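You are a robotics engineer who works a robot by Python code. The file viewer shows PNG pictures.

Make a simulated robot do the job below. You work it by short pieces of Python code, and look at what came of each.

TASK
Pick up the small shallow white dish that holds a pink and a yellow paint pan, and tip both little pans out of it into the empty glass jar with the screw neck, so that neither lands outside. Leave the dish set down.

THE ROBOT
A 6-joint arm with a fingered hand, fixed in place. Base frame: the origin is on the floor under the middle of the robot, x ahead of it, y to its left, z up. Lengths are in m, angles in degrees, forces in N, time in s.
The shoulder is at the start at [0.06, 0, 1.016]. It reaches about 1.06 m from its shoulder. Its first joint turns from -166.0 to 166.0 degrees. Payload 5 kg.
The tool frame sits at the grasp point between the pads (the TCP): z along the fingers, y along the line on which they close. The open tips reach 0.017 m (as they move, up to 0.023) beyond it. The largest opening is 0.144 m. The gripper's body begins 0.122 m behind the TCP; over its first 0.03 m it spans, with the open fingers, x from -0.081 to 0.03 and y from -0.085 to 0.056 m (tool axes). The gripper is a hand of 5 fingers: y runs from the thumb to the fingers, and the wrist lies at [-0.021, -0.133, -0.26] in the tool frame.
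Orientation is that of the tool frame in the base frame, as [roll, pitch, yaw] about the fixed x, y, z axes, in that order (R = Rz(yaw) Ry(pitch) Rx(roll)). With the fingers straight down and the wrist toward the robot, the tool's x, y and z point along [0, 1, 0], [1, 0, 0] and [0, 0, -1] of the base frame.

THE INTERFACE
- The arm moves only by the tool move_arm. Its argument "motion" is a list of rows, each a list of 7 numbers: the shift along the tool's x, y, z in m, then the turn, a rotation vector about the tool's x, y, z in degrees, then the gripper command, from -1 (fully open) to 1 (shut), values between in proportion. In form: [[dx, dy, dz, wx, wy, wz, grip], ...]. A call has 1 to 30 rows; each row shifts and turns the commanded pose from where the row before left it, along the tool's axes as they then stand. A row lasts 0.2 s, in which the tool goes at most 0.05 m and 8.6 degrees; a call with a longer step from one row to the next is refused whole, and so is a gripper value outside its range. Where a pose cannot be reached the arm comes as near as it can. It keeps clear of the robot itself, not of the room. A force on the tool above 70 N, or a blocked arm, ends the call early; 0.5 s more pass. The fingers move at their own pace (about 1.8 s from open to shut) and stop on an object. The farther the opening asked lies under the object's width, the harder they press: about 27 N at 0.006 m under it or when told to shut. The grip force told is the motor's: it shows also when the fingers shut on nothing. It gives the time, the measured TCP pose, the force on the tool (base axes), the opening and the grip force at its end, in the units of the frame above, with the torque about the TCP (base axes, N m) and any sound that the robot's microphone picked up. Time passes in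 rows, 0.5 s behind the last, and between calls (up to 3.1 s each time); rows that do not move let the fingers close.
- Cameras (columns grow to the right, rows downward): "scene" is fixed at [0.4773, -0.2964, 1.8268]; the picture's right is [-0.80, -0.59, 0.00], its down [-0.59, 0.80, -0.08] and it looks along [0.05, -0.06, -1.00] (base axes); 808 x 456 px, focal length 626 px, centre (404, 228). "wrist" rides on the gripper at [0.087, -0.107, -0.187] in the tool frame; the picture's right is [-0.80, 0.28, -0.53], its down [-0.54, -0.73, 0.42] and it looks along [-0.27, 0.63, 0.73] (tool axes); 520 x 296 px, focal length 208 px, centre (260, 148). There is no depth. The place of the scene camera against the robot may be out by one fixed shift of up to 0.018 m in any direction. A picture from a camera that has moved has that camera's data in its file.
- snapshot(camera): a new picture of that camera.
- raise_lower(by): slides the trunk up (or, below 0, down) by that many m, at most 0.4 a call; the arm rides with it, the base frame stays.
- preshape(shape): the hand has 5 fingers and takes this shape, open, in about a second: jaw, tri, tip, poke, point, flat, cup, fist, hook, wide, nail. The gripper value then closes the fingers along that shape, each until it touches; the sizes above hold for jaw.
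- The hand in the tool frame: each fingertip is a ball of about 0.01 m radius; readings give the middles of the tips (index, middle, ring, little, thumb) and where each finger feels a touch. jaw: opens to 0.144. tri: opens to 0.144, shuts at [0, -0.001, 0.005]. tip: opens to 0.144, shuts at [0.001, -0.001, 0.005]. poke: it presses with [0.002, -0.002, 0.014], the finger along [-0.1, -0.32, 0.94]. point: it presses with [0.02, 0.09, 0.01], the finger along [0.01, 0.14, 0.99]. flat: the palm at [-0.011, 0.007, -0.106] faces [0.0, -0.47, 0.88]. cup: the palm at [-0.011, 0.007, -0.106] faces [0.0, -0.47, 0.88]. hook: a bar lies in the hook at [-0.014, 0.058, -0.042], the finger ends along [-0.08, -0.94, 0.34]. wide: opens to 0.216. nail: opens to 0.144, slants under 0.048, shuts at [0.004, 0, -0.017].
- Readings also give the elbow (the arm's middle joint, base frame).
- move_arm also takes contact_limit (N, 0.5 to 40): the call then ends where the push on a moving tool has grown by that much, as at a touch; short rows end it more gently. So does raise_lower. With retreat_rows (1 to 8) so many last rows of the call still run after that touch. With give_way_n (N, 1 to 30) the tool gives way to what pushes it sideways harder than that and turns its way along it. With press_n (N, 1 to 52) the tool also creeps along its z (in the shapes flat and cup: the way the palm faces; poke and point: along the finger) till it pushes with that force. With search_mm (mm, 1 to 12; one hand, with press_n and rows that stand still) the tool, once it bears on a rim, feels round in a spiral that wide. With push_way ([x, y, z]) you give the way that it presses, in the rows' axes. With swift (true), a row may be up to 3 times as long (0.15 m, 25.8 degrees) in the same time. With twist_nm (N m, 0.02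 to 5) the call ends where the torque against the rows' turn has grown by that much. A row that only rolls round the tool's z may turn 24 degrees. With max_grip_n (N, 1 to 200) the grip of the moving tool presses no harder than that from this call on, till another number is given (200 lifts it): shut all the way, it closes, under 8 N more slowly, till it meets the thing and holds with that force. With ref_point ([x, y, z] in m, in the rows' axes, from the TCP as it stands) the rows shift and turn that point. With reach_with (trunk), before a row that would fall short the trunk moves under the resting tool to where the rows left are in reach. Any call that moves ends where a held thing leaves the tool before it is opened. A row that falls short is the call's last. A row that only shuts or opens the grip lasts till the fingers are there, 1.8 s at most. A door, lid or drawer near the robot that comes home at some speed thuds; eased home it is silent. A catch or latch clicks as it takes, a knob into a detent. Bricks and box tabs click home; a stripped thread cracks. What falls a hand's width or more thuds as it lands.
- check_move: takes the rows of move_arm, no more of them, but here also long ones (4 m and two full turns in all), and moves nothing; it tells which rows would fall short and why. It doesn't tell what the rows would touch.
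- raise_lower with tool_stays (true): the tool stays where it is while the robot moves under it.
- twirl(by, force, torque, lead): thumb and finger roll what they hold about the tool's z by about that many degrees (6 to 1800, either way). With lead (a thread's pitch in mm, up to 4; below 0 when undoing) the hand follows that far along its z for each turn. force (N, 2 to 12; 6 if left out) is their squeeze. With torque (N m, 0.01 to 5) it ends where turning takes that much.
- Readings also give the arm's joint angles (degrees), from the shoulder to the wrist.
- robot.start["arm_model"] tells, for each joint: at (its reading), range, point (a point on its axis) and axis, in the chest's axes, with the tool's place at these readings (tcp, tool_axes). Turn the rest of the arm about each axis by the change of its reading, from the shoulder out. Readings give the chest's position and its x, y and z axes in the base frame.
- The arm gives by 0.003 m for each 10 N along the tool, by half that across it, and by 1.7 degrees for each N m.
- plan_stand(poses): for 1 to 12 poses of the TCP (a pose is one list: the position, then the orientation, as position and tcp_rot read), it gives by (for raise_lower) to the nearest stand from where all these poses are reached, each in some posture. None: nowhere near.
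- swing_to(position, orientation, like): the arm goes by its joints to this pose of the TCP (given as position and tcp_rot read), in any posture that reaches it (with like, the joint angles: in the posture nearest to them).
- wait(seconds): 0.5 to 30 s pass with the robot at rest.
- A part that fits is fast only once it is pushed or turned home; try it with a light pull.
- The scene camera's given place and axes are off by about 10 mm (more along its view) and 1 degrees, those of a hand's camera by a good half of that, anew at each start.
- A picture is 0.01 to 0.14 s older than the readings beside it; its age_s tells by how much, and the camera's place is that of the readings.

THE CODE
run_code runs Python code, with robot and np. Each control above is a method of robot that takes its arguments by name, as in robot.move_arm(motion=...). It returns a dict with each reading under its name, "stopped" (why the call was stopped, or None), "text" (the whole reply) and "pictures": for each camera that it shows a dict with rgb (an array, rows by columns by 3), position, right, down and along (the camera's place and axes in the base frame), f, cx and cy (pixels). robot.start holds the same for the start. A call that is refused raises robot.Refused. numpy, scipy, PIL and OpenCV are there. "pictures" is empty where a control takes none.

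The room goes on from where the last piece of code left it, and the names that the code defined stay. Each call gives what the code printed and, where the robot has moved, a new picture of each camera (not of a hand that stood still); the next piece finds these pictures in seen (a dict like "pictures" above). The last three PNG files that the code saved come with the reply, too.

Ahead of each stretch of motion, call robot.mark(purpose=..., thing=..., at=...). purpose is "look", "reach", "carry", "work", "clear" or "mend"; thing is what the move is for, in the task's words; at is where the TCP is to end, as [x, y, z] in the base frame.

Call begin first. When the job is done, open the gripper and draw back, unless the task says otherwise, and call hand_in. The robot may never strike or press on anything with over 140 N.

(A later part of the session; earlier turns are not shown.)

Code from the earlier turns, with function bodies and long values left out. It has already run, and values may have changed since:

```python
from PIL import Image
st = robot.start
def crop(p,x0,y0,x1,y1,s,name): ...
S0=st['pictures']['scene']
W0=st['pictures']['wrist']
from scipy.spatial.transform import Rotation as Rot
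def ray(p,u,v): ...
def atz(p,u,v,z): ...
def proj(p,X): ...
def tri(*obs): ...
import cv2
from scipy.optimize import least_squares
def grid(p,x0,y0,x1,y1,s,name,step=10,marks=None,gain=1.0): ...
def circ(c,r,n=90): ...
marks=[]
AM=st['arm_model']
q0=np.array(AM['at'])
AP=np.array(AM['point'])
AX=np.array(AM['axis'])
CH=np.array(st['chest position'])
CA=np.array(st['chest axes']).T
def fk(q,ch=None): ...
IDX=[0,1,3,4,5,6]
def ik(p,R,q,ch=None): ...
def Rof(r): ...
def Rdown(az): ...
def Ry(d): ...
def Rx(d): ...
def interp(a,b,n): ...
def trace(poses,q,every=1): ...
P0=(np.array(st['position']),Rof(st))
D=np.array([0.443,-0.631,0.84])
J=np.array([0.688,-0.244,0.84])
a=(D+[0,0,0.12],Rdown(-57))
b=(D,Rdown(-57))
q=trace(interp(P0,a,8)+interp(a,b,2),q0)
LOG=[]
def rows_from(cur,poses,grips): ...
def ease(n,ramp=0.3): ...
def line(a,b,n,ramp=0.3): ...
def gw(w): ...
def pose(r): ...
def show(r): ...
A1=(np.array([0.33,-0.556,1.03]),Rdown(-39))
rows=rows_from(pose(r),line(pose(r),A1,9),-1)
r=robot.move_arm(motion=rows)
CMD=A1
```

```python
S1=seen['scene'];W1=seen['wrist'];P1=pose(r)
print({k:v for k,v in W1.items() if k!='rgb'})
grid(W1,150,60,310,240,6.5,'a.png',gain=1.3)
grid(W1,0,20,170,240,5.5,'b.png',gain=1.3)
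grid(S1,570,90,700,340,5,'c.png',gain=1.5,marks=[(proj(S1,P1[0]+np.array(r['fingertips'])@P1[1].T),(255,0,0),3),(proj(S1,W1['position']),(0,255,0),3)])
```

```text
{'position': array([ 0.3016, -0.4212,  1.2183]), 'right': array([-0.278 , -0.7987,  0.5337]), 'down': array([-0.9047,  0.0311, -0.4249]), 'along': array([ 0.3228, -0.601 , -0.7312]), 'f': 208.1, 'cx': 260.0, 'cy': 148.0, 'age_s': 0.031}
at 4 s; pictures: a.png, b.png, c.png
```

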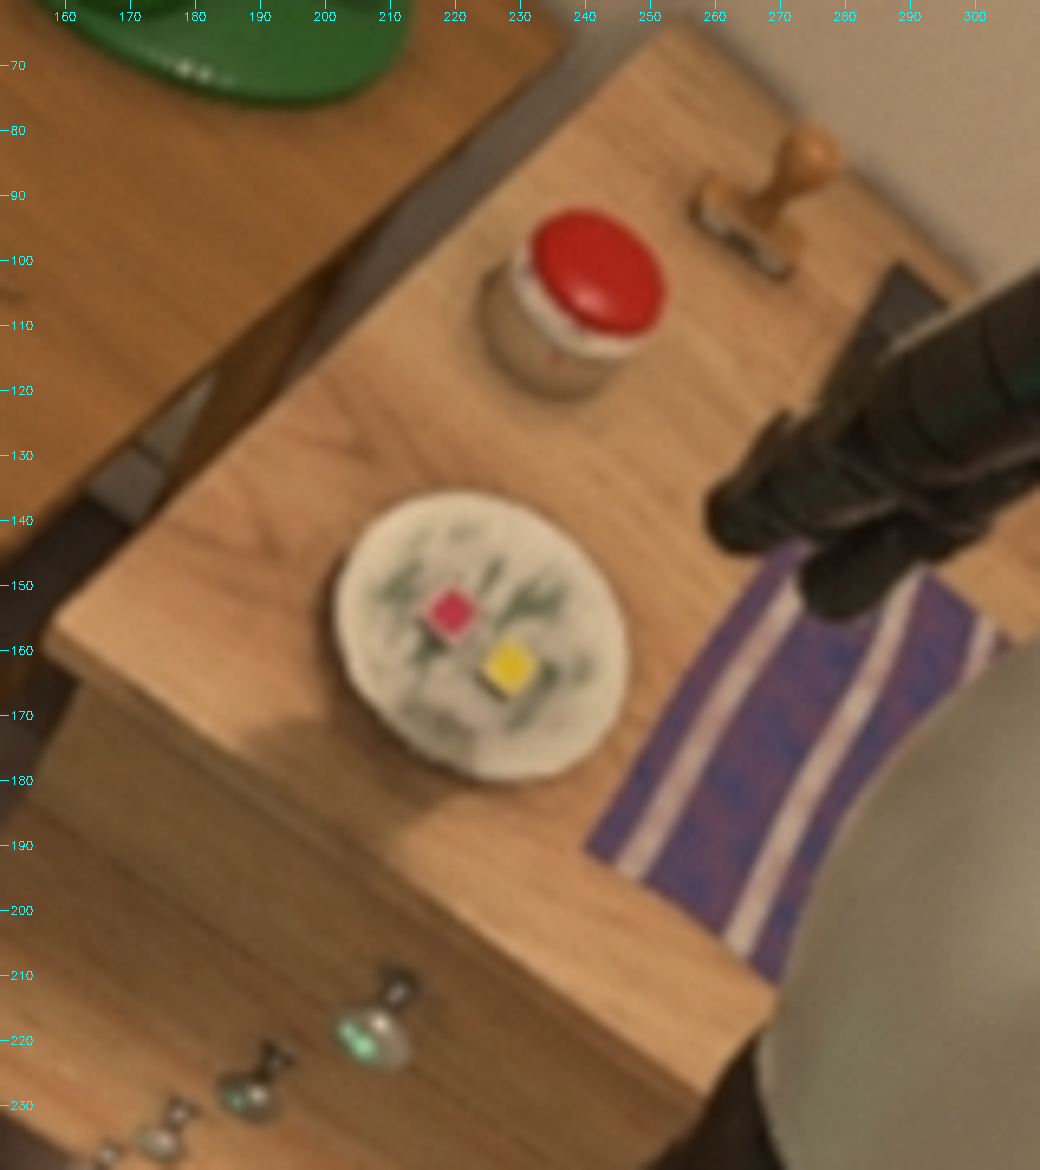

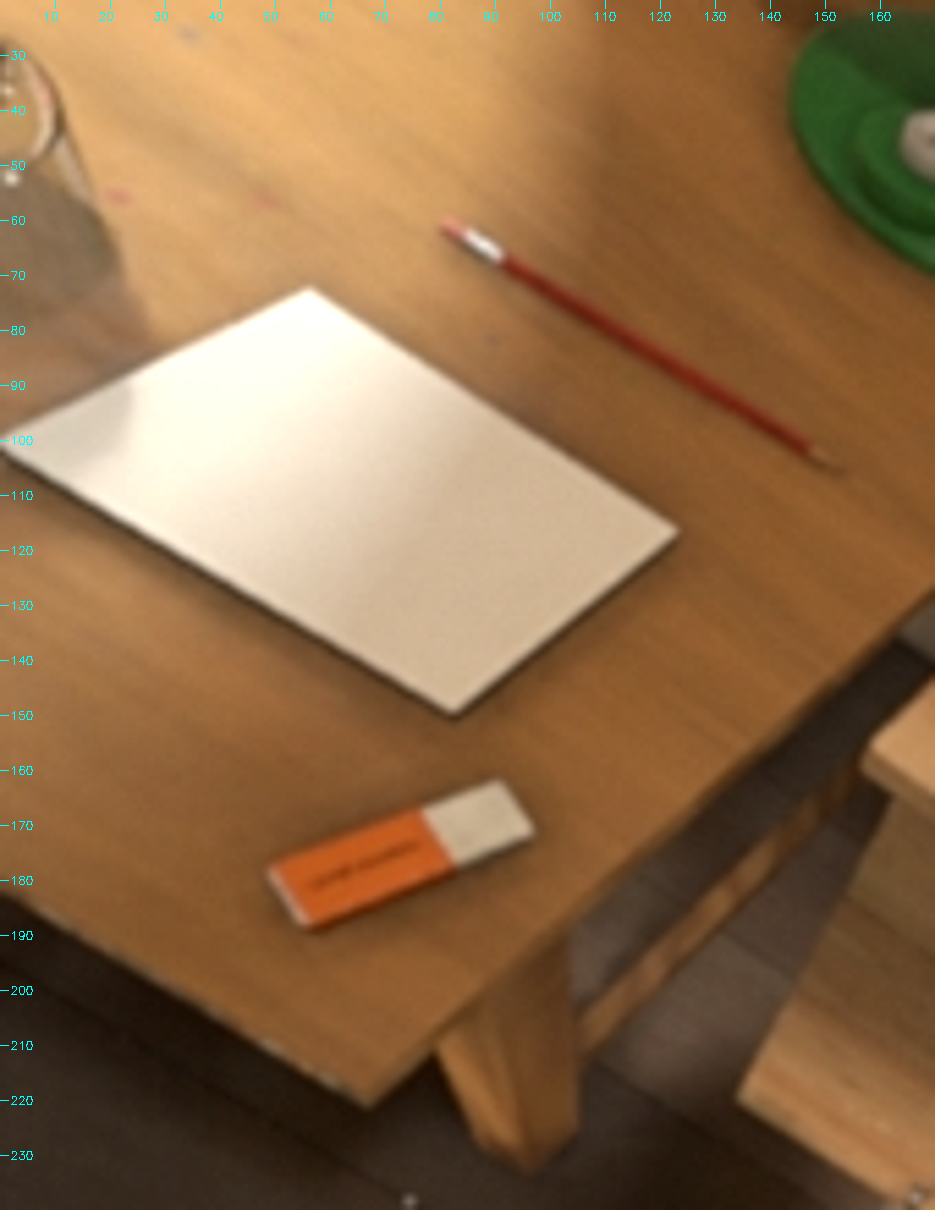

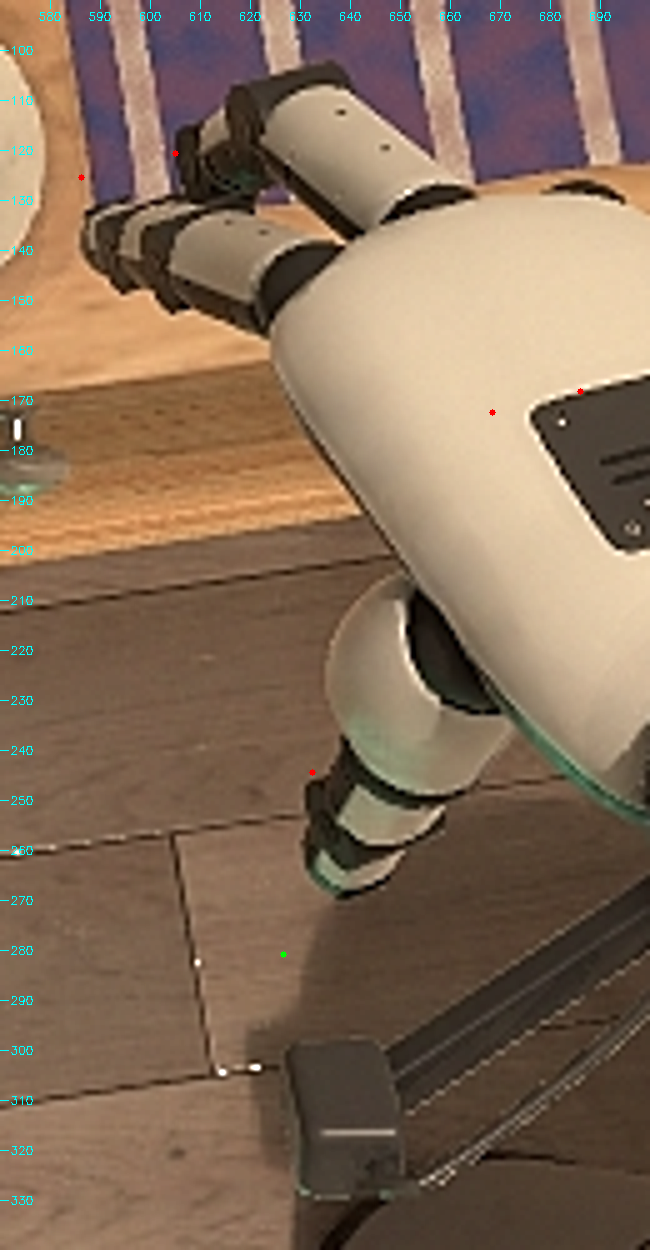

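```python
grid(S0,310,115,490,295,6.5,'a.png',gain=1.3)
grid(S0,470,0,650,230,5.5,'b.png',gain=1.3)
grid(W0,205,80,285,160,13,'c.png',gain=1.2,step=5)
```

```text
at 4 s; pictures: a.png, b.png, c.png
```

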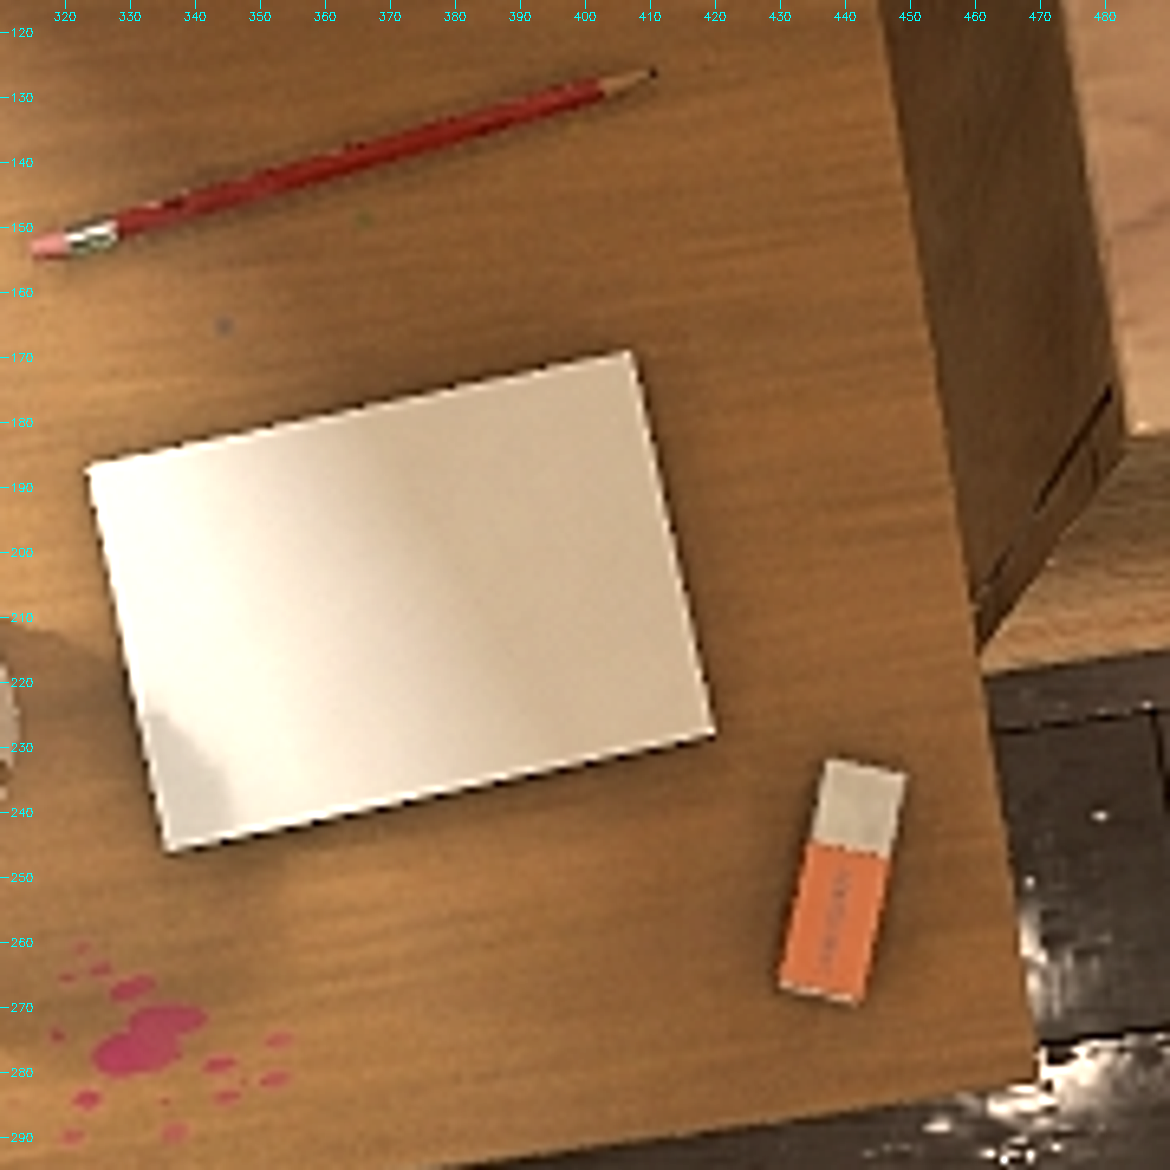

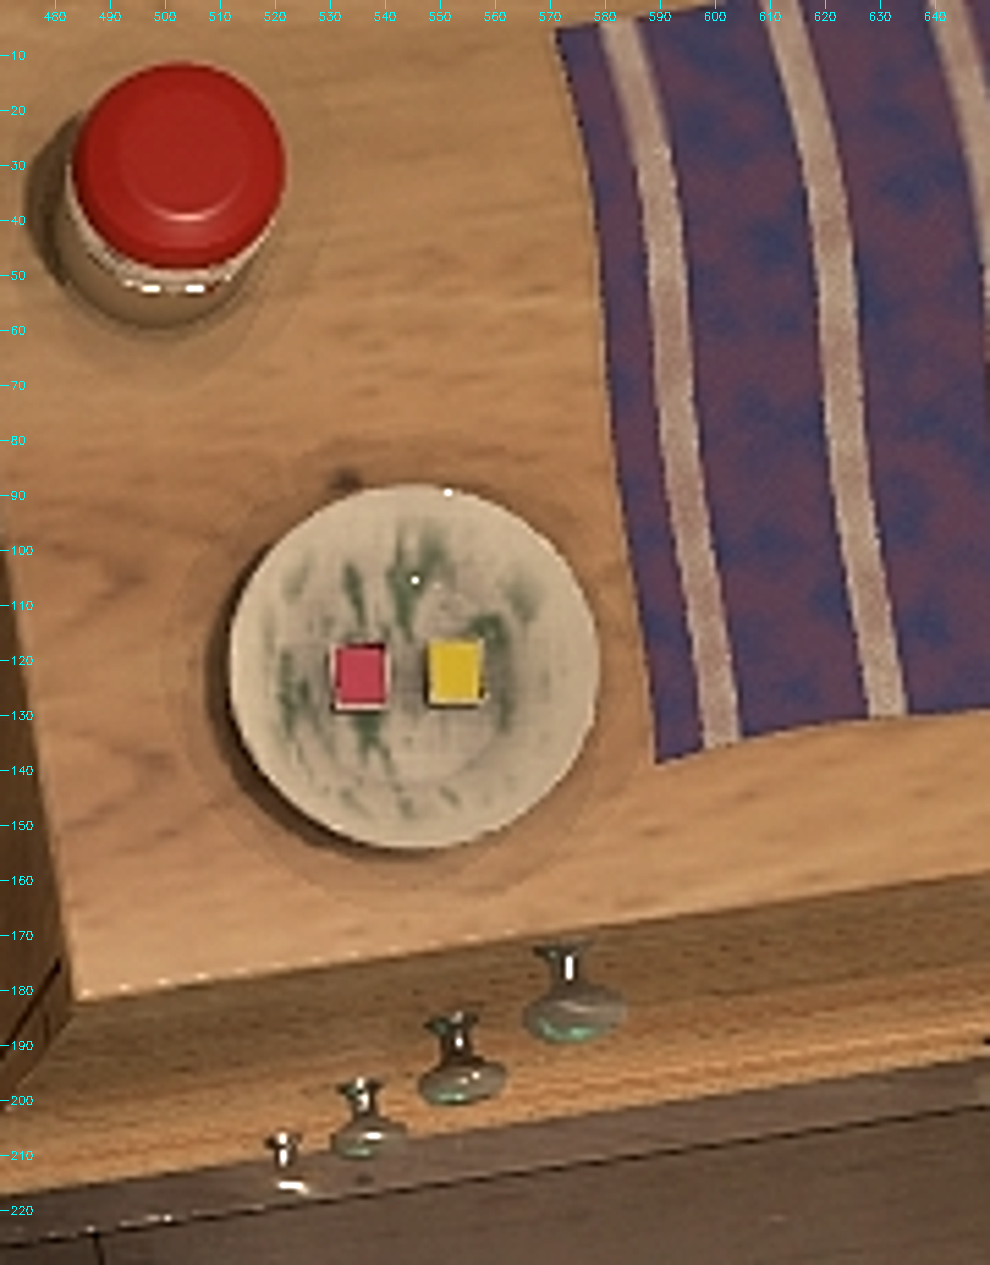

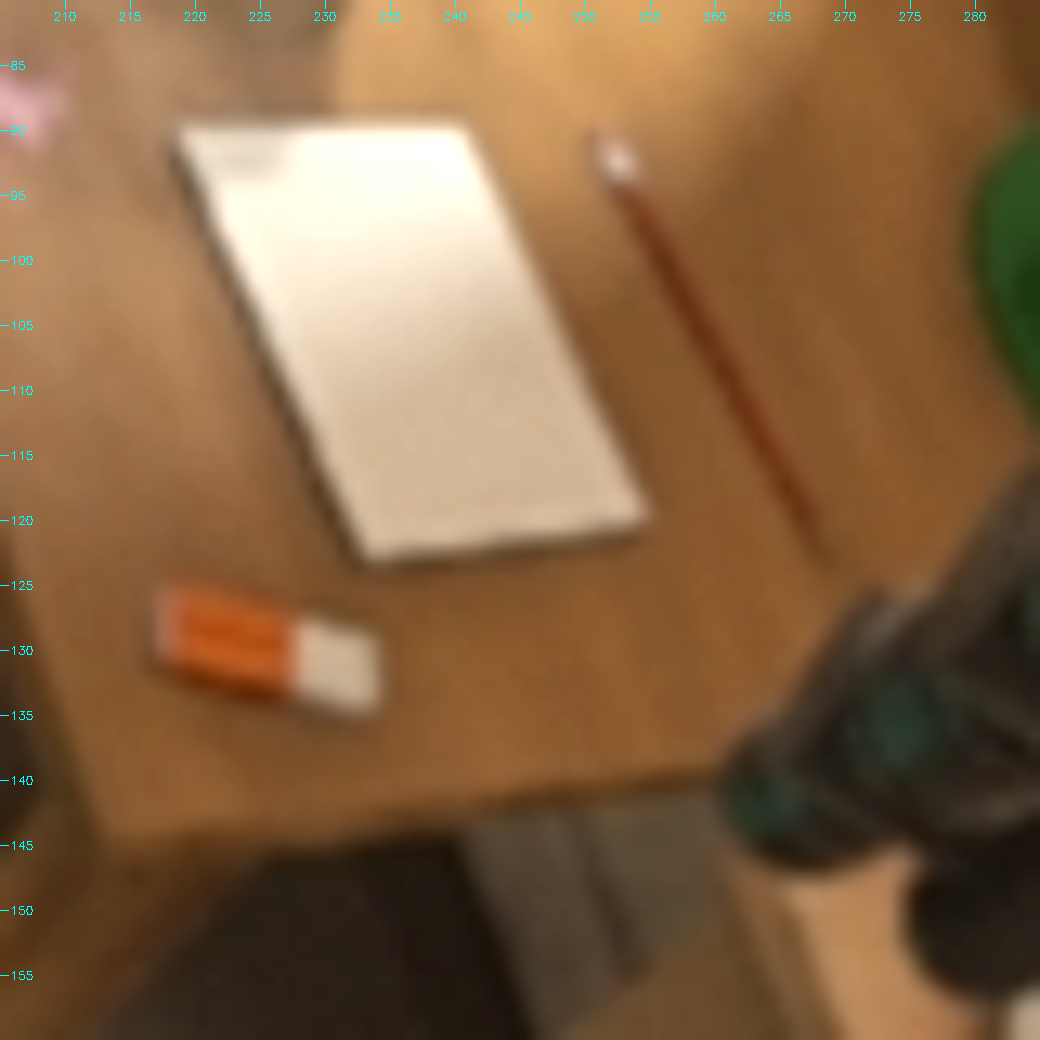

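```python
from scipy.ndimage import map_coordinates
def g(x0,y0,s): return lambda X,Y:(x0+X/s,y0+Y/s)
sa=g(310,115,6.5); sb=g(470,0,5.5); w0=g(205,80,13); w1a=g(150,60,6.5); w1b=g(0,20,5.5)
CAM={'S':S0,'W0':W0,'W1':W1}
OBS={
'pTL':{'S':sa(86,467),'W0':w0(466,123),'W1':w1b(311,286)},
'pTR':{'S':sa(631,349),'W0':w0(652,521),'W1':w1b(681,532)},
'pBR':{'S':sa(716,734),'W0':w0(366,564),'W1':w1b(454,715)},
'pBL':{'S':sa(166,853),'W0':w0(174,126),'W1':w1b(-5,441)},
'desk':{'S':sa(1042,1088),'W0':w0(108,838),'W1':w1b(366,1104)},
'er1':{'S':sa(826,759),'W1':w1b(501,779)},
'er2':{'S':sa(908,773),'W1':w1b(535,831)},
'ertext':{'S':sa(835,920),'W0':w0(230,633),'W1':w1b(366,866)},
'pen1':{'S':sa(93,237),'W0':w0(618,161),'W1':w1b(483,245)},
'pen2':{'S':sa(603,88),'W0':w0(815,530),'W1':w1b(810,451)},
'dres':{'S':sb(75,1001),'W1':w1a(52,622)},
'cloth':{'S':sb(655,764),'W1':w1a(583,848)},
'stripe1':{'S':sb(722,746),'W1':w1a(626,872)},
'stripe2':{'S':sb(888,715),'W1':w1a(736,951)},
'pink':{'S':sb(361,676),'W1':w1a(452,613)},
'yel':{'S':sb(455,671),'W1':w1a(511,668)},
'lid':{'S':sb(180,165),'W1':w1a(598,272)},
'k1':{'S':sb(574,1012),'W0':(240+130/6,120+464/6),'W1':w1a(373,1038)},
'k2':{'S':sb(463,1082),'W1':w1a(248,1098)},
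'dot':{'S':(220+195/6,150+76/6),'W1':w1b(188,35)},
'dot2':{'S':(220+463/6,150+167/6),'W1':w1b(118,196)},
'pear':{'S':(141,250),'W0':(612/3,79/3)},
}
def edge_pts(p,P,c,half=2.5,sign=-1,chan=2):
    im=p['rgb'][...,chan].astype(float); out=[]
    for q in P:
        n=(q-c)/np.linalg.norm(q-c); t=np.arange(-half,half+.01,.1); xy=q+t[:,None]*n
        v=map_coordinates(im,[xy[:,1]-.5,xy[:,0]-.5],order=3,mode='nearest'); d=sign*np.gradient(v); i=d.argmax()
        if 0<i<len(t)-1: out.append(xy[i])
    return np.array(out)
a=np.linspace(0,2*np.pi,40,endpoint=False)
RIM={'S':edge_pts(S0,np.array([545.3,121.2])+33.4*np.stack([np.cos(a),np.sin(a)],1),np.array([545.3,121.2]))}
e=np.array([w1a(*k) for k in [(460,491),(400,510),(352,555),(335,612),(350,672),(400,735),(460,770),(520,780),(585,758),(622,705),(628,650),(605,585),(560,530),(510,500)]])
RIM['W1']=edge_pts(W1,e,e.mean(0))
TIPS=[('W1',P1[0]+P1[1]@np.array([0.013,0.0814,0.0062]),(265,138.7),1.2),('W1',P1[0]+P1[1]@np.array([-0.0122,0.0812,0.0054]),(279.3,149.4),1.2)]
def adj(p,d):
    M=np.stack([p['right'],p['down'],p['along']],1); U,_,V=np.linalg.svd(M); M=U@V
    M2=M@Rot.from_rotvec(d[3:6]).as_matrix()
    return dict(p,position=p['position']+M@d[:3],right=M2[:,0],down=M2[:,1],along=M2[:,2])
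def bundle(verbose=True,extra=None,nextra=0,x_extra=None):
    names=list(OBS); wn=[k for k in CAM if k!='S']
    X0=[tri(*[(CAM[c],*uv) for c,uv in OBS[n].items()])[0] for n in names]
    x0=np.r_[np.zeros(12+6*len(wn)),[0.443,-0.631,0.84,0.0535],np.ravel(X0),x_extra if nextra else []]
    o=12+6*len(wn)
    def cams(x):
        C={'S':adj(S0,x[:6])}
        for i,k in enumerate(wn): C[k]=adj(CAM[k],x[6:12]+x[12+6*i:18+6*i])
        return C
    def res(x,det=False):
        C=cams(x); dish=x[o:o+4]; X=x[o+4:o+4+3*len(names)].reshape(-1,3); R=[]; dd={}
        R+=list(x[:3]/0.014)+list(x[3:6]/0.015)+list(x[6:9]/0.004)+list(x[9:12]/0.008)
        for i in range(len(wn)): R+=list(x[12+6*i:15+6*i]/0.0005)+list(x[15+6*i:18+6*i]/0.0012)
        for n,P in zip(names,X):
            for c,uv in OBS[n].items():
                e=proj(C[c],P)-uv; R+=list(e/(0.8 if n in('lid','k1','k2','pear','desk') else 0.4)); dd[n,c]=e.round(1)
        for c,E in RIM.items():
            ee=[]
            for u,v in E:
                Q=atz(C[c],u,v,dish[2]); ee.append((np.linalg.norm(Q[:2]-dish[:2])-dish[3])*C[c]['f']/np.linalg.norm(Q-C[c]['position']))
            R+=list(np.array(ee)/0.6); dd['rim',c]=np.std(ee).round(2)
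        for c,P,uv,s in TIPS:
            e=proj(C[c],P)-uv; R+=list(e/s); dd['tip',c,uv]=e.round(1)
        ix=names.index
        for n in ('pTR','pBR','pBL'): R.append((X[ix(n),2]-X[ix('pTL'),2])/0.0005)
        for n in ('dot','dot2'): R.append((X[ix(n),2]-X[ix('desk'),2])/0.001)
        for n in ('cloth','stripe1','stripe2'): R.append((X[ix(n),2]-X[ix('dres'),2]-0.0015)/0.0015)
        if extra: R+=list(extra(C,x[-nextra:] if nextra else None,dict(zip(names,X))))
        return dd if det else np.array(R)
    s=least_squares(res,x0,loss='soft_l1',f_scale=2,x_scale=0.01); x=s.x
    sd=np.sqrt(np.diag(np.linalg.inv(s.jac.T@s.jac)))
    X=dict(zip(names,x[o+4:o+4+3*len(names)].reshape(-1,3)))
    if verbose:
        print('cost',s.cost,'scene',x[:3],np.degrees(x[3:6]),'wrist',x[6:9],np.degrees(x[9:12]),sd[6:9])
        print('dish',x[o:o+4],sd[o:o+4]); dd=res(x,True)
        for n in names: print(n,X[n],[(c,dd[n,c]) for c in OBS[n]])
        print({k:v for k,v in dd.items() if k[0] in('rim','tip')})
        if nextra: print('extra',x[-nextra:],sd[-nextra:])
    return x,cams(x),X,x[o:o+4]
xb,C,X,DISH=bundle()
```

```text
cost 143.41821644203208 scene [ 0.0011 -0.015   0.0051] [ 0.274 -0.574 -0.43 ] wrist [ 0.0008 -0.0003  0.0026] [ 0.4909 -0.0151 -0.2852] [0.0017 0.0018 0.0035]
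dish [ 0.4635 -0.6482  0.8167  0.0549] [0.0026 0.0033 0.0052 0.0006]
pTL [ 0.7038 -0.3486  0.7417] [('S', array([-0. , -0.6])), ('W0', array([-0.4,  0.1])), ('W1', array([-0.3,  0.4]))]
pTR [ 0.6051 -0.4615  0.7416] [('S', array([ 0.3, -0.2])), ('W0', array([-0.3, -0. ])), ('W1', array([-0.2, -0.2]))]
pBR [ 0.5245 -0.3916  0.7415] [('S', array([0.2, 0.1])), ('W0', array([ 0. , -0.5])), ('W1', array([ 0.1, -0.1]))]
pBL [ 0.6234 -0.279   0.7417] [('S', array([ 0. , -0.4])), ('W0', array([ 0.2, -0.1])), ('W1', array([-0.2,  0.3]))]
desk [ 0.3981 -0.3703  0.7341] [('S', array([ 1.1, -0.4])), ('W0', array([-0.4,  0.2])), ('W1', array([-0.7, -0.7]))]
er1 [ 0.4976 -0.404   0.745 ] [('S', array([ 0.1, -0.3])), ('W1', array([-0.2,  0.1]))]
er2 [ 0.4778 -0.4134  0.7451] [('S', array([-0. ,  0.1])), ('W1', array([ 0.1, -0. ]))]
ertext [ 0.47   -0.3705  0.7447] [('S', array([-0.1,  0.1])), ('W0', array([0.2, 0.2])), ('W1', array([ 0., -0.]))]
pen1 [ 0.74   -0.399   0.7405] [('S', array([ 0.1, -0.1])), ('W0', array([ 0.1, -0. ])), ('W1', array([-0.2,  0.1]))]
pen2 [ 0.6549 -0.5143  0.7366] [('S', array([-0.1,  0.1])), ('W0', array([-0.1, -0.3])), ('W1', array([0.3, 0.1]))]
dres [ 0.4844 -0.5119  0.7925] [('S', array([0. , 0.2])), ('W1', array([ 0.1, -0.1]))]
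cloth [ 0.3869 -0.6754  0.7941] [('S', array([ 0.2, -0.1])), ('W1', array([-0.4, -0.1]))]
stripe1 [ 0.3745 -0.6915  0.7944] [('S', array([-0.2, -0.1])), ('W1', array([0.1, 0.3]))]
stripe2 [ 0.3394 -0.7295  0.7939] [('S', array([0.1, 0. ])), ('W1', array([-0.1, -0.1]))]
pink [ 0.4743 -0.639   0.8086] [('S', array([-0.1,  0. ])), ('W1', array([0.1, 0. ]))]
yel [ 0.4526 -0.6578  0.8068] [('S', array([ 0., -0.])), ('W1', array([-0., -0.]))]
lid [ 0.6061 -0.7187  0.8446] [('S', array([-0.1,  0.1])), ('W1', array([0.2, 0.1]))]
k1 [ 0.3497 -0.628   0.6882] [('S', array([-0.1,  0.4])), ('W0', array([0.7, 0.9])), ('W1', array([-0.3, -0.5]))]
k2 [ 0.3489 -0.6266  0.5279] [('S', array([-0.1,  0.1])), ('W1', array([0.3, 0. ]))]
dot [ 0.8307 -0.3079  0.7334] [('S', array([ 0.3, -0.1])), ('W1', array([-0.1, -0.3]))]
dot2 [ 0.7499 -0.3293  0.7349] [('S', array([-0.9,  2.1])), ('W1', array([23.8,  0.1]))]
pear [ 0.8856 -0.0725  0.7511] [('S', array([-0.1,  0.1])), ('W0', array([0.3, 0.2]))]
{('rim', 'S'): np.float64(0.21), ('rim', 'W1'): np.float64(0.22), ('tip', 'W1', (265, 138.7)): array([-0.3,  0.5]), ('tip', 'W1', (279.3, 149.4)): array([ 0.3, -0.1])}
at 4 s; pictures: none, as the robot has not moved
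```

```python
del OBS['dot2']
xb,C,X,DISH=bundle(False); print(DISH,X['dres'],np.degrees(np.arctan2(*(X['pink']-X['yel'])[1::-1])))
A2=(np.array([DISH[0],DISH[1],0.895]),Rdown(-54))
def bez(a,b,c1,n,ramp=0.3):
    rv=Rot.from_matrix(a[1].T@b[1]).as_rotvec()
    return [((1-s)**2*a[0]+2*s*(1-s)*np.array(c1)+s*s*b[0],a[1]@Rot.from_rotvec(rv*s).as_matrix()) for s in ease(n,ramp)]
robot.mark(purpose='reach',thing='small shallow white dish',at=[float(DISH[0]),float(DISH[1]),0.817])
rows=rows_from(CMD,bez(CMD,A2,[DISH[0]-0.015,DISH[1]+0.01,0.975],8),-1)
print(np.abs(np.array(rows)).max(0))
r=robot.move_arm(motion=rows); show(r); CMD=A2; print(A2[0])
```

```text
Traceback (most recent call last):
  File "code9", line 3, in <module>
    xb,C,X,DISH=bundle(False); print(DISH,X['dres'],np.degrees(np.arctan2(*(X['pink']-X['yel'])[1::-1])))
                ~~~~~~^^^^^^^
  File "code8", line 75, in bundle
    s=least_squares(res,x0,loss='soft_l1',f_scale=2,x_scale=0.01); x=s.x
  File "code8", line 71, in res
    for n in ('dot','dot2'): R.append((X[ix(n),2]-X[ix('desk'),2])/0.001)
                                         ~~^^^
ValueError: 'dot2' is not in list
at 4 s; pictures: none, as the robot has not moved
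```

```python
OBS['dot2']={'S':(220+463/6,150+167/6),'W1':w1b(266,201)}
xb,C,X,DISH=bundle(False); print(DISH,X['dres'],X['dot2'],np.degrees(np.arctan2(*(X['pink']-X['yel'])[1::-1])))
assert np.linalg.norm(DISH[:3]-[0.4635,-0.648,0.817])<0.01
A2=(np.array([DISH[0],DISH[1],0.895]),Rdown(-54))
def bez(a,b,c1,n,ramp=0.3):
    rv=Rot.from_matrix(a[1].T@b[1]).as_rotvec()
    return [((1-s)**2*a[0]+2*s*(1-s)*np.array(c1)+s*s*b[0],a[1]@Rot.from_rotvec(rv*s).as_matrix()) for s in ease(n,ramp)]
robot.mark(purpose='reach',thing='small shallow white dish',at=[float(DISH[0]),float(DISH[1]),0.817])
rows=rows_from(CMD,bez(CMD,A2,[DISH[0]-0.015,DISH[1]+0.01,0.975],8),-1)
print(np.abs(np.array(rows)).max(0))
r=robot.move_arm(motion=rows); show(r); CMD=A2; print(A2[0])
```

```text
[ 0.463  -0.6477  0.8176  0.0548] [ 0.4839 -0.5116  0.7935] [ 0.7514 -0.3335  0.7319] 40.77138106940142
[0.0049 0.0369 0.0245 0.     0.     2.4908 1.    ]
t: 6.1
position: [0.4645, -0.6479, 0.8953]
tcp_rot: [-179.9, 0.3, 36.2]
wrist_force: [0.2, 0.2, 0.0]
wrist_torque: [-0.02, 0.0, 0.01]
grip_width: 0.1421
finger_force: 0.0
shape: tri
fingertips: [[0.013, 0.0814, 0.0062], [-0.0122, 0.0812, 0.0054], [-0.0342, -0.0095, -0.0784], [-0.0511, -0.0106, -0.0873], [-0.0001, -0.0827, 0.0031]]
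joint angles: [60.7, 35.6, 0.0, 77.3, -1.2, 35.4, -21.5]
elbow: [0.175, -0.2059, 1.2804]
joints allow a turn about the tool's z of: [90.0, -60.0]
trunk travel left (down, up): [-0.425, 0.165]
chest position: [0.0008, -0.0016, 1.0153]
chest axes: [[1.0, 0.0, -0.0006], [0.0, 1.0, 0.0014], [0.0006, -0.0014, 1.0]]
[ 0.463  -0.6477  0.895 ]
at 6 s; pictures: scene, wrist
```

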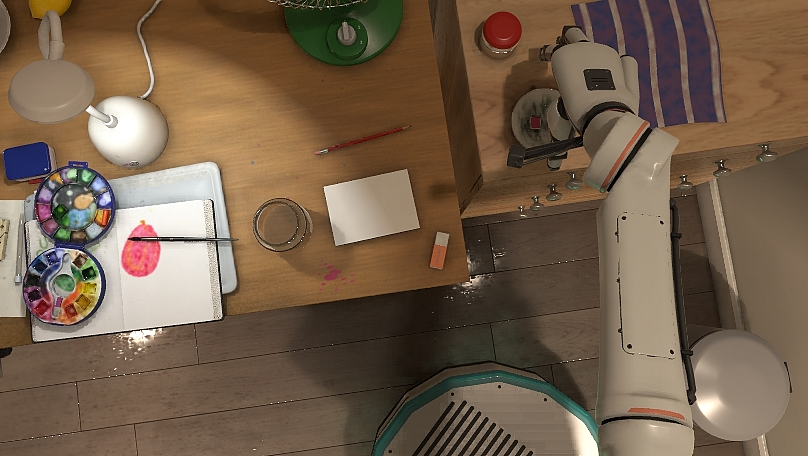

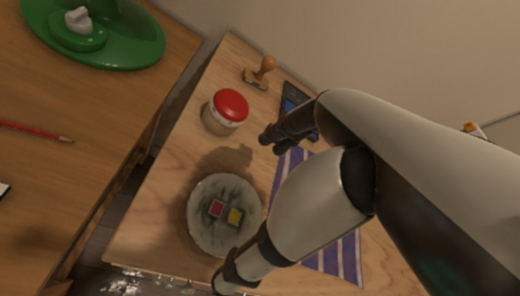

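```python
S2=seen['scene'];W2=seen['wrist'];P2=pose(r)
c2=adj(W2,xb[6:12])
mk=[(proj(c2,circ(DISH[:3],DISH[3],40)),(255,0,0),1),(proj(c2,np.array(list(X.values()))),(0,255,0),2),(proj(c2,P2[0]+np.array(r['fingertips'])@P2[1].T),(0,128,255),3)]
grid(W2,170,130,310,296,7,'a.png',gain=1.8,marks=mk)
grid(W2,0,76,260,296,4.5,'b.png',gain=1.6,marks=mk)
```

```text
at 6 s; pictures: a.png, b.png
```

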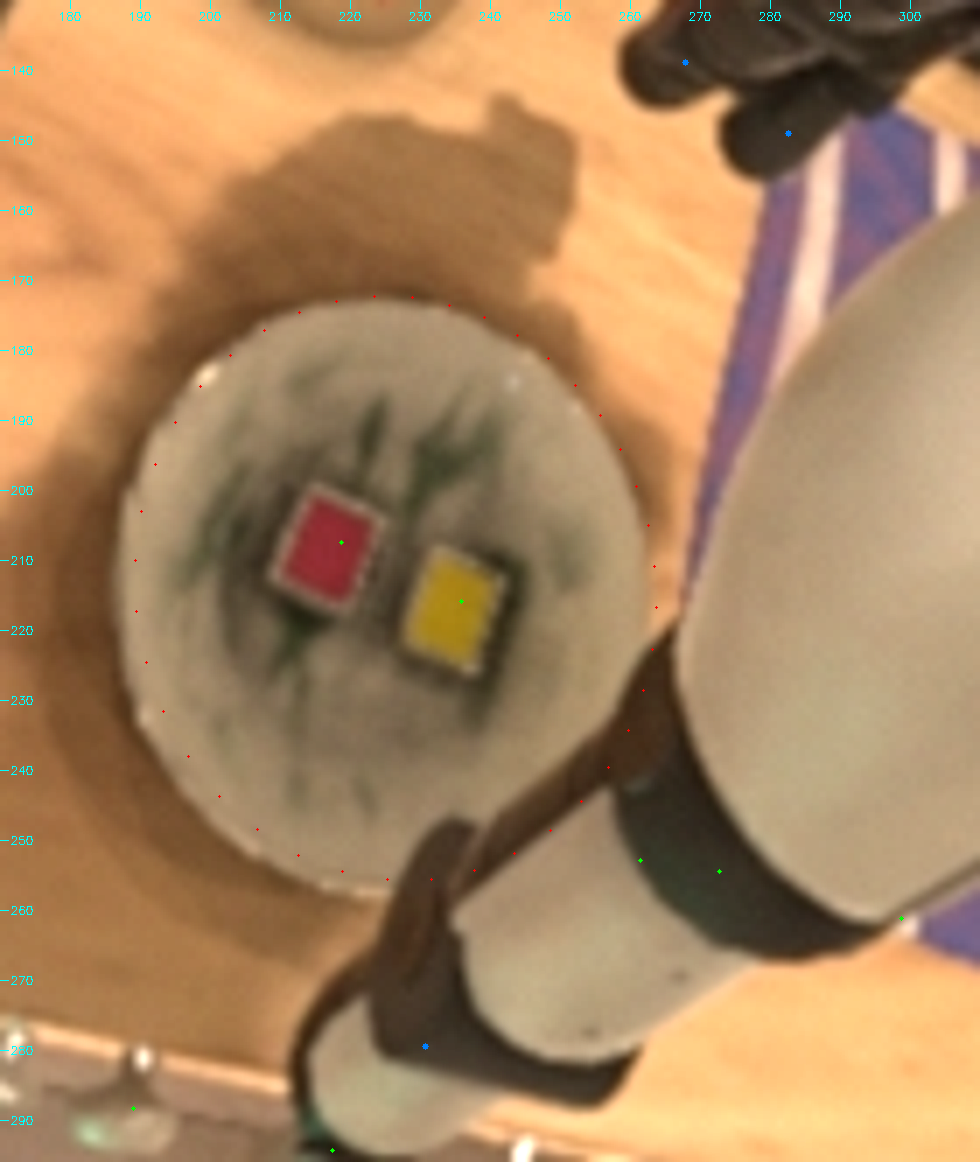

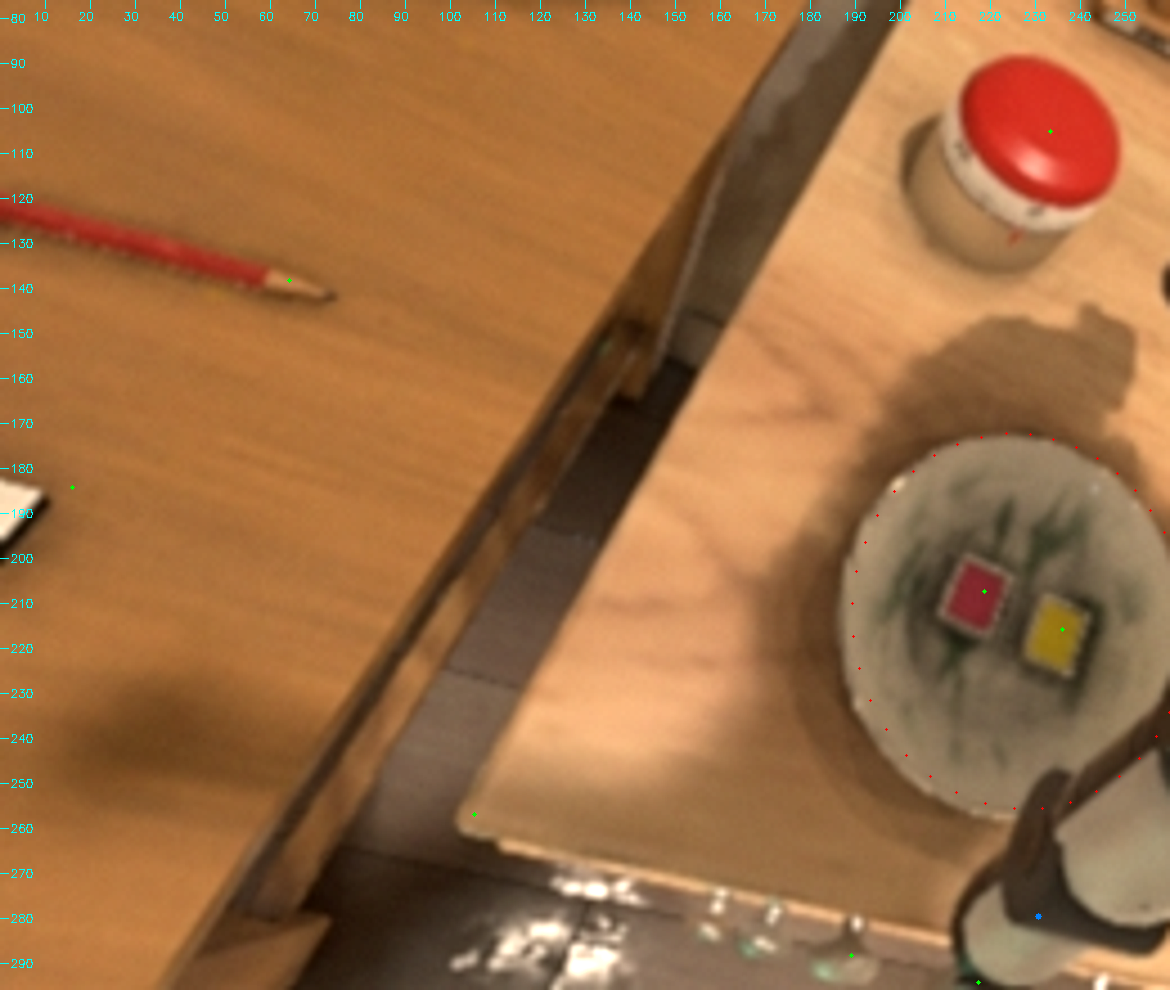

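```python
for W,P in ((W0,P0),(W1,P1),(W2,P2)):
    print(P[1].T@(W['position']-P[0]),P[1].T@W['right'],P[1].T@W['along'])
print(xb[:24])
w2a=g(170,130,7); w2b=g(0,76,4.5)
CAM['W2']=W2
OBS['pink']['W2']=w2a(328,549); OBS['yel']['W2']=w2a(453,611); OBS['pen2']['W2']=w2b(266,277); OBS['pTR']['W2']=w2b(49,492)
OBS['dres']['W2']=w2b(455,829); OBS['lid']['W2']=w2b(1040,130); OBS['k1']['W2']=w2a(124,1131)
E=proj(c2,circ(DISH[:3],DISH[3],40))+[-1.8,1]
E=E[~((E[:,0]>223)&(E[:,1]>217))]
RIM['W2']=edge_pts(W2,E,np.array([225,215]),half=3)
grid(W2,170,130,310,296,7,'a.png',gain=1.8,marks=[(RIM['W2'],(255,0,0),2)])
xb,C,X,DISH=bundle()
```

```text
[ 0.0859 -0.1067 -0.188 ] [-0.796   0.2856 -0.5337] [-0.2664  0.6265  0.7326]
[ 0.0857 -0.1062 -0.1889] [-0.7971  0.2834 -0.5332] [-0.2672  0.6264  0.7323]
[ 0.0886 -0.1088 -0.1883] [-0.7978  0.2851 -0.5313] [-0.2655  0.6251  0.734 ]
[ 0.002  -0.0138  0.006   0.0058 -0.0107 -0.0064  0.0008 -0.0004  0.0026  0.0082 -0.0003 -0.0056 -0.0001 -0.0001 -0.      0.0005 -0.0003 -0.
  0.0001  0.0001  0.0001 -0.0004  0.0003 -0.0001]
cost 94.53066064630258 scene [ 0.0139 -0.0036  0.0118] [ 0.7553 -1.1242 -0.811 ] wrist [0.0025 0.0004 0.0037] [ 0.6271 -0.1955 -0.6322] [0.0014 0.0016 0.0036]
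dish [ 0.4618 -0.6441  0.8227  0.0542] [0.0015 0.0025 0.003  0.0003]
pTL [ 0.6988 -0.3469  0.745 ] [('S', array([-0.1, -0.5])), ('W0', array([-0.3,  0.1])), ('W1', array([-0.2,  0.4]))]
pTR [ 0.6014 -0.4597  0.745 ] [('S', array([ 0.4, -0.1])), ('W0', array([-0.3,  0.1])), ('W1', array([-0.1, -0. ])), ('W2', array([-0.1, -0.1]))]
pBR [ 0.5212 -0.3908  0.7449] [('S', array([0.2, 0.2])), ('W0', array([ 0.1, -0.5])), ('W1', array([ 0.1, -0.1]))]
pBL [ 0.6184 -0.2783  0.7451] [('S', array([-0.1, -0.3])), ('W0', array([ 0.3, -0.1])), ('W1', array([-0.2,  0.4]))]
desk [ 0.3962 -0.3705  0.7347] [('S', array([ 0.8, -0.5])), ('W0', array([-0.6,  0.5])), ('W1', array([-0.6, -0.7]))]
er1 [ 0.4946 -0.4033  0.7487] [('S', array([ 0.1, -0.3])), ('W1', array([-0.2,  0.1]))]
er2 [ 0.475  -0.4128  0.7488] [('S', array([-0.,  0.])), ('W1', array([ 0., -0.]))]
ertext [ 0.4671 -0.3703  0.7481] [('S', array([-0.1,  0.1])), ('W0', array([0.3, 0.2])), ('W1', array([-0.,  0.]))]
pen1 [ 0.7354 -0.3966  0.7436] [('S', array([-0., -0.])), ('W0', array([ 0.1, -0. ])), ('W1', array([-0.1,  0.1]))]
pen2 [ 0.6514 -0.511   0.7417] [('S', array([-0.3,  0.2])), ('W0', array([ 0. , -0.5])), ('W1', array([ 0.2, -0.3])), ('W2', array([0.2, 0.2]))]
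dres [ 0.481  -0.5099  0.7986] [('S', array([0.4, 0.2])), ('W1', array([ 0.1, -0. ])), ('W2', array([-0.2, -0.2]))]
cloth [ 0.3866 -0.6714  0.8002] [('S', array([ 0.3, -0.1])), ('W1', array([-0.5, -0.1]))]
stripe1 [ 0.3745 -0.6873  0.8005] [('S', array([-0.1, -0.1])), ('W1', array([0. , 0.2]))]
stripe2 [ 0.3403 -0.7248  0.8001] [('S', array([0.1, 0. ])), ('W1', array([-0.2, -0.1]))]
pink [ 0.4726 -0.6354  0.8138] [('S', array([-0.1, -0. ])), ('W1', array([0.1, 0. ])), ('W2', array([-0. ,  0.1]))]
yel [ 0.4509 -0.6535  0.8135] [('S', array([0.2, 0.1])), ('W1', array([ 0.1, -0.1])), ('W2', array([-0.1, -0.1]))]
lid [ 0.6037 -0.7139  0.8477] [('S', array([-0.6,  0.2])), ('W1', array([0.3, 0.2])), ('W2', array([0.4, 0. ]))]
k1 [ 0.3524 -0.6286  0.6789] [('S', array([-1.8, -0.2])), ('W0', array([-0.5,  1.3])), ('W1', array([-1.5, -0.8])), ('W2', array([25.4,  0.5]))]
k2 [ 0.3501 -0.6291  0.5168] [('S', array([-0.,  0.])), ('W1', array([0.1, 0. ]))]
dot [ 0.8261 -0.3051  0.7346] [('S', array([0. , 0.1])), ('W1', array([ 0.1, -0.1]))]
pear [ 0.8784 -0.0709  0.7529] [('S', array([-0.1,  0.1])), ('W0', array([0.3, 0.2]))]
dot2 [ 0.7467 -0.3314  0.7349] [('S', array([-0.1,  0.1])), ('W1', array([0.1, 0.1]))]
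{('rim', 'S'): np.float64(0.21), ('rim', 'W1'): np.float64(0.23), ('rim', 'W2'): np.float64(0.42), ('tip', 'W1', (265, 138.7)): array([-0.2,  0.7]), ('tip', 'W1', (279.3, 149.4)): array([0.4, 0.3])}
at 6 s; pictures: a.png
```

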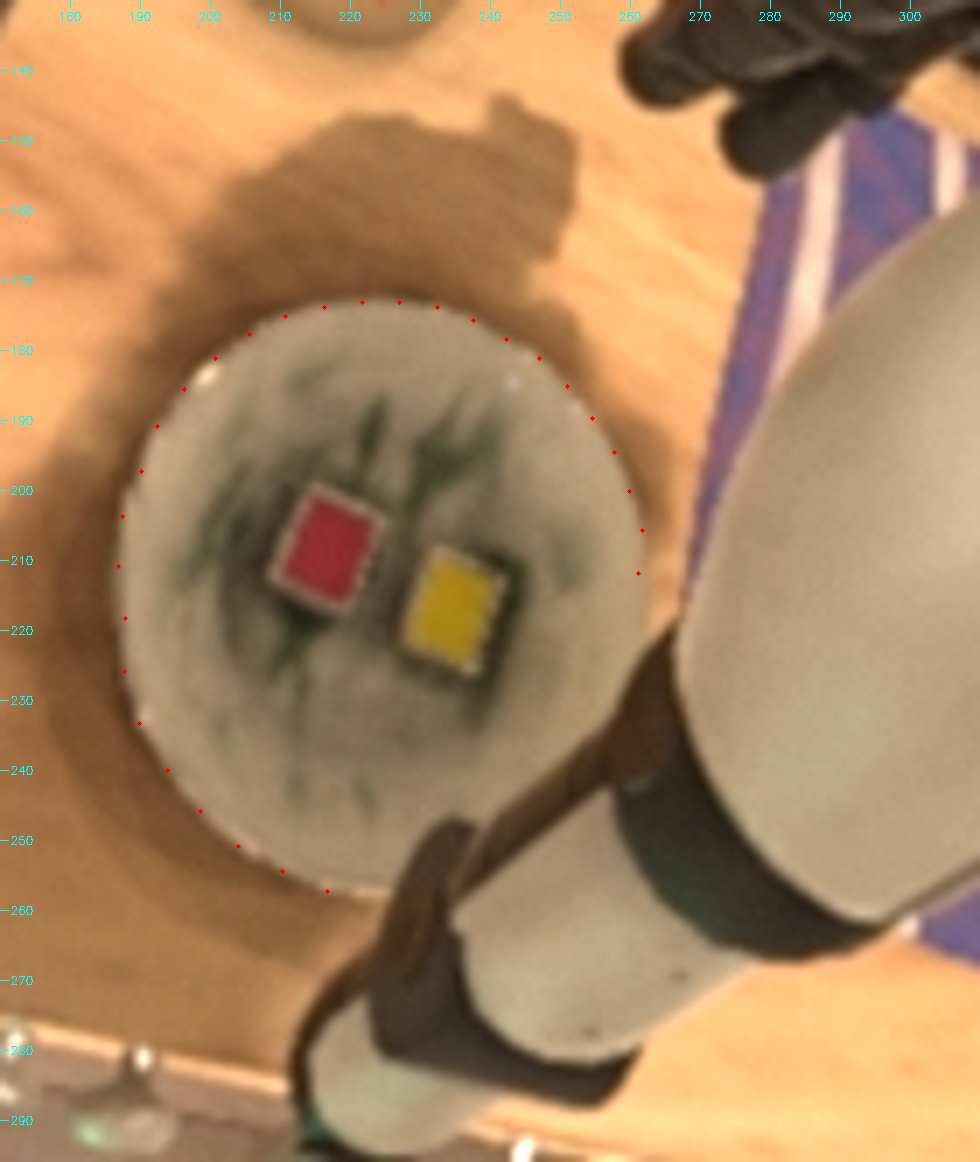

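```python
print({k:v for k,v in r['pictures']['wrist'].items() if k!='rgb'}); print({k:v for k,v in W2.items() if k!='rgb'})
del OBS['k1']['W2']; OBS['k2']['W2']=w2a(124,1131)
TIPS+= [('W2',P2[0]+P2[1]@np.array([0.013,0.0814,0.0062]),(265,138.7),1.5),('W2',P2[0]+P2[1]@np.array([-0.0122,0.0812,0.0054]),(279.3,149.4),1.5)]
def bundle(verbose=True,extra=None,nextra=0,x_extra=None,sp=0.001,sr=0.0015):
    names=list(OBS); wn=[k for k in CAM if k!='S']
    X0=[tri(*[(CAM[c],*uv) for c,uv in OBS[n].items()])[0] for n in names]
    x0=np.r_[np.zeros(12+6*len(wn)),[0.462,-0.645,0.82,0.0545],np.ravel(X0),x_extra if nextra else []]
    o=12+6*len(wn)
    def cams(x):
        C={'S':adj(S0,x[:6])}
        for i,k in enumerate(wn): C[k]=adj(CAM[k],x[6:12]+x[12+6*i:18+6*i])
        return C
    def res(x,det=False):
        C=cams(x); dish=x[o:o+4]; X=x[o+4:o+4+3*len(names)].reshape(-1,3); R=[]; dd={}
        R+=list(x[:3]/0.014)+list(x[3:6]/0.015)+list(x[6:9]/0.004)+list(x[9:12]/0.008)
        for i in range(len(wn)): R+=list(x[12+6*i:15+6*i]/sp)+list(x[15+6*i:18+6*i]/sr)
        for n,P in zip(names,X):
            for c,uv in OBS[n].items():
                e=proj(C[c],P)-uv; R+=list(e/(0.8 if n in('lid','k1','k2','pear','desk') else 0.4)); dd[n,c]=e.round(1)
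        for c,E in RIM.items():
            p=C[c]; d=p['along']+np.outer((E[:,0]-p['cx'])/p['f'],p['right'])+np.outer((E[:,1]-p['cy'])/p['f'],p['down'])
            Q=p['position']+d*((dish[2]-p['position'][2])/d[:,2])[:,None]
            ee=(np.linalg.norm(Q[:,:2]-dish[:2],axis=1)-dish[3])*p['f']/np.linalg.norm(Q-p['position'],axis=1)
            R+=list(ee/0.8); dd['rim',c]=np.std(ee).round(2)
        for c,P,uv,s in TIPS:
            e=proj(C[c],P)-uv; R+=list(e/s); dd['tip',c,uv]=e.round(1)
        ix=names.index
        for n in ('pTR','pBR','pBL'): R.append((X[ix(n),2]-X[ix('pTL'),2])/0.0005)
        for n in ('dot','dot2'): R.append((X[ix(n),2]-X[ix('desk'),2])/0.001)
        for n in ('cloth','stripe1','stripe2'): R.append((X[ix(n),2]-X[ix('dres'),2]-0.0015)/0.0015)
        if extra: R+=list(extra(C,x[-nextra:] if nextra else None,dict(zip(names,X))))
        return dd if det else np.array(R)
    s=least_squares(res,x0,loss='soft_l1',f_scale=2,x_scale=0.01); x=s.x
    sd=np.sqrt(np.diag(np.linalg.inv(s.jac.T@s.jac)))
    X=dict(zip(names,x[o+4:o+4+3*len(names)].reshape(-1,3)))
    if verbose:
        print('cost',s.cost,'scene',x[:3],np.degrees(x[3:6]),'wrist',x[6:9],np.degrees(x[9:12]),sd[6:9])
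        print('dish',x[o:o+4],sd[o:o+4]); dd=res(x,True)
        for n in names: print(n,X[n],*[f'{c}{dd[n,c]}' for c in OBS[n]])
        print({k:v for k,v in dd.items() if k[0] in('rim','tip')})
        if nextra: print('extra',x[-nextra:],sd[-nextra:])
    return x,cams(x),X,x[o:o+4]
xb,C,X,DISH=bundle()
```

```text
Traceback (most recent call last):
  File "code13", line 2, in <module>
    print({k:v for k,v in r['pictures']['wrist'].items() if k!='rgb'}); print({k:v for k,v in W2.items() if k!='rgb'})
                          ~~~~~~~~~~~~~^^^^^^^^^
KeyError: 'wrist'
at 6 s; pictures: none, as the robot has not moved
```

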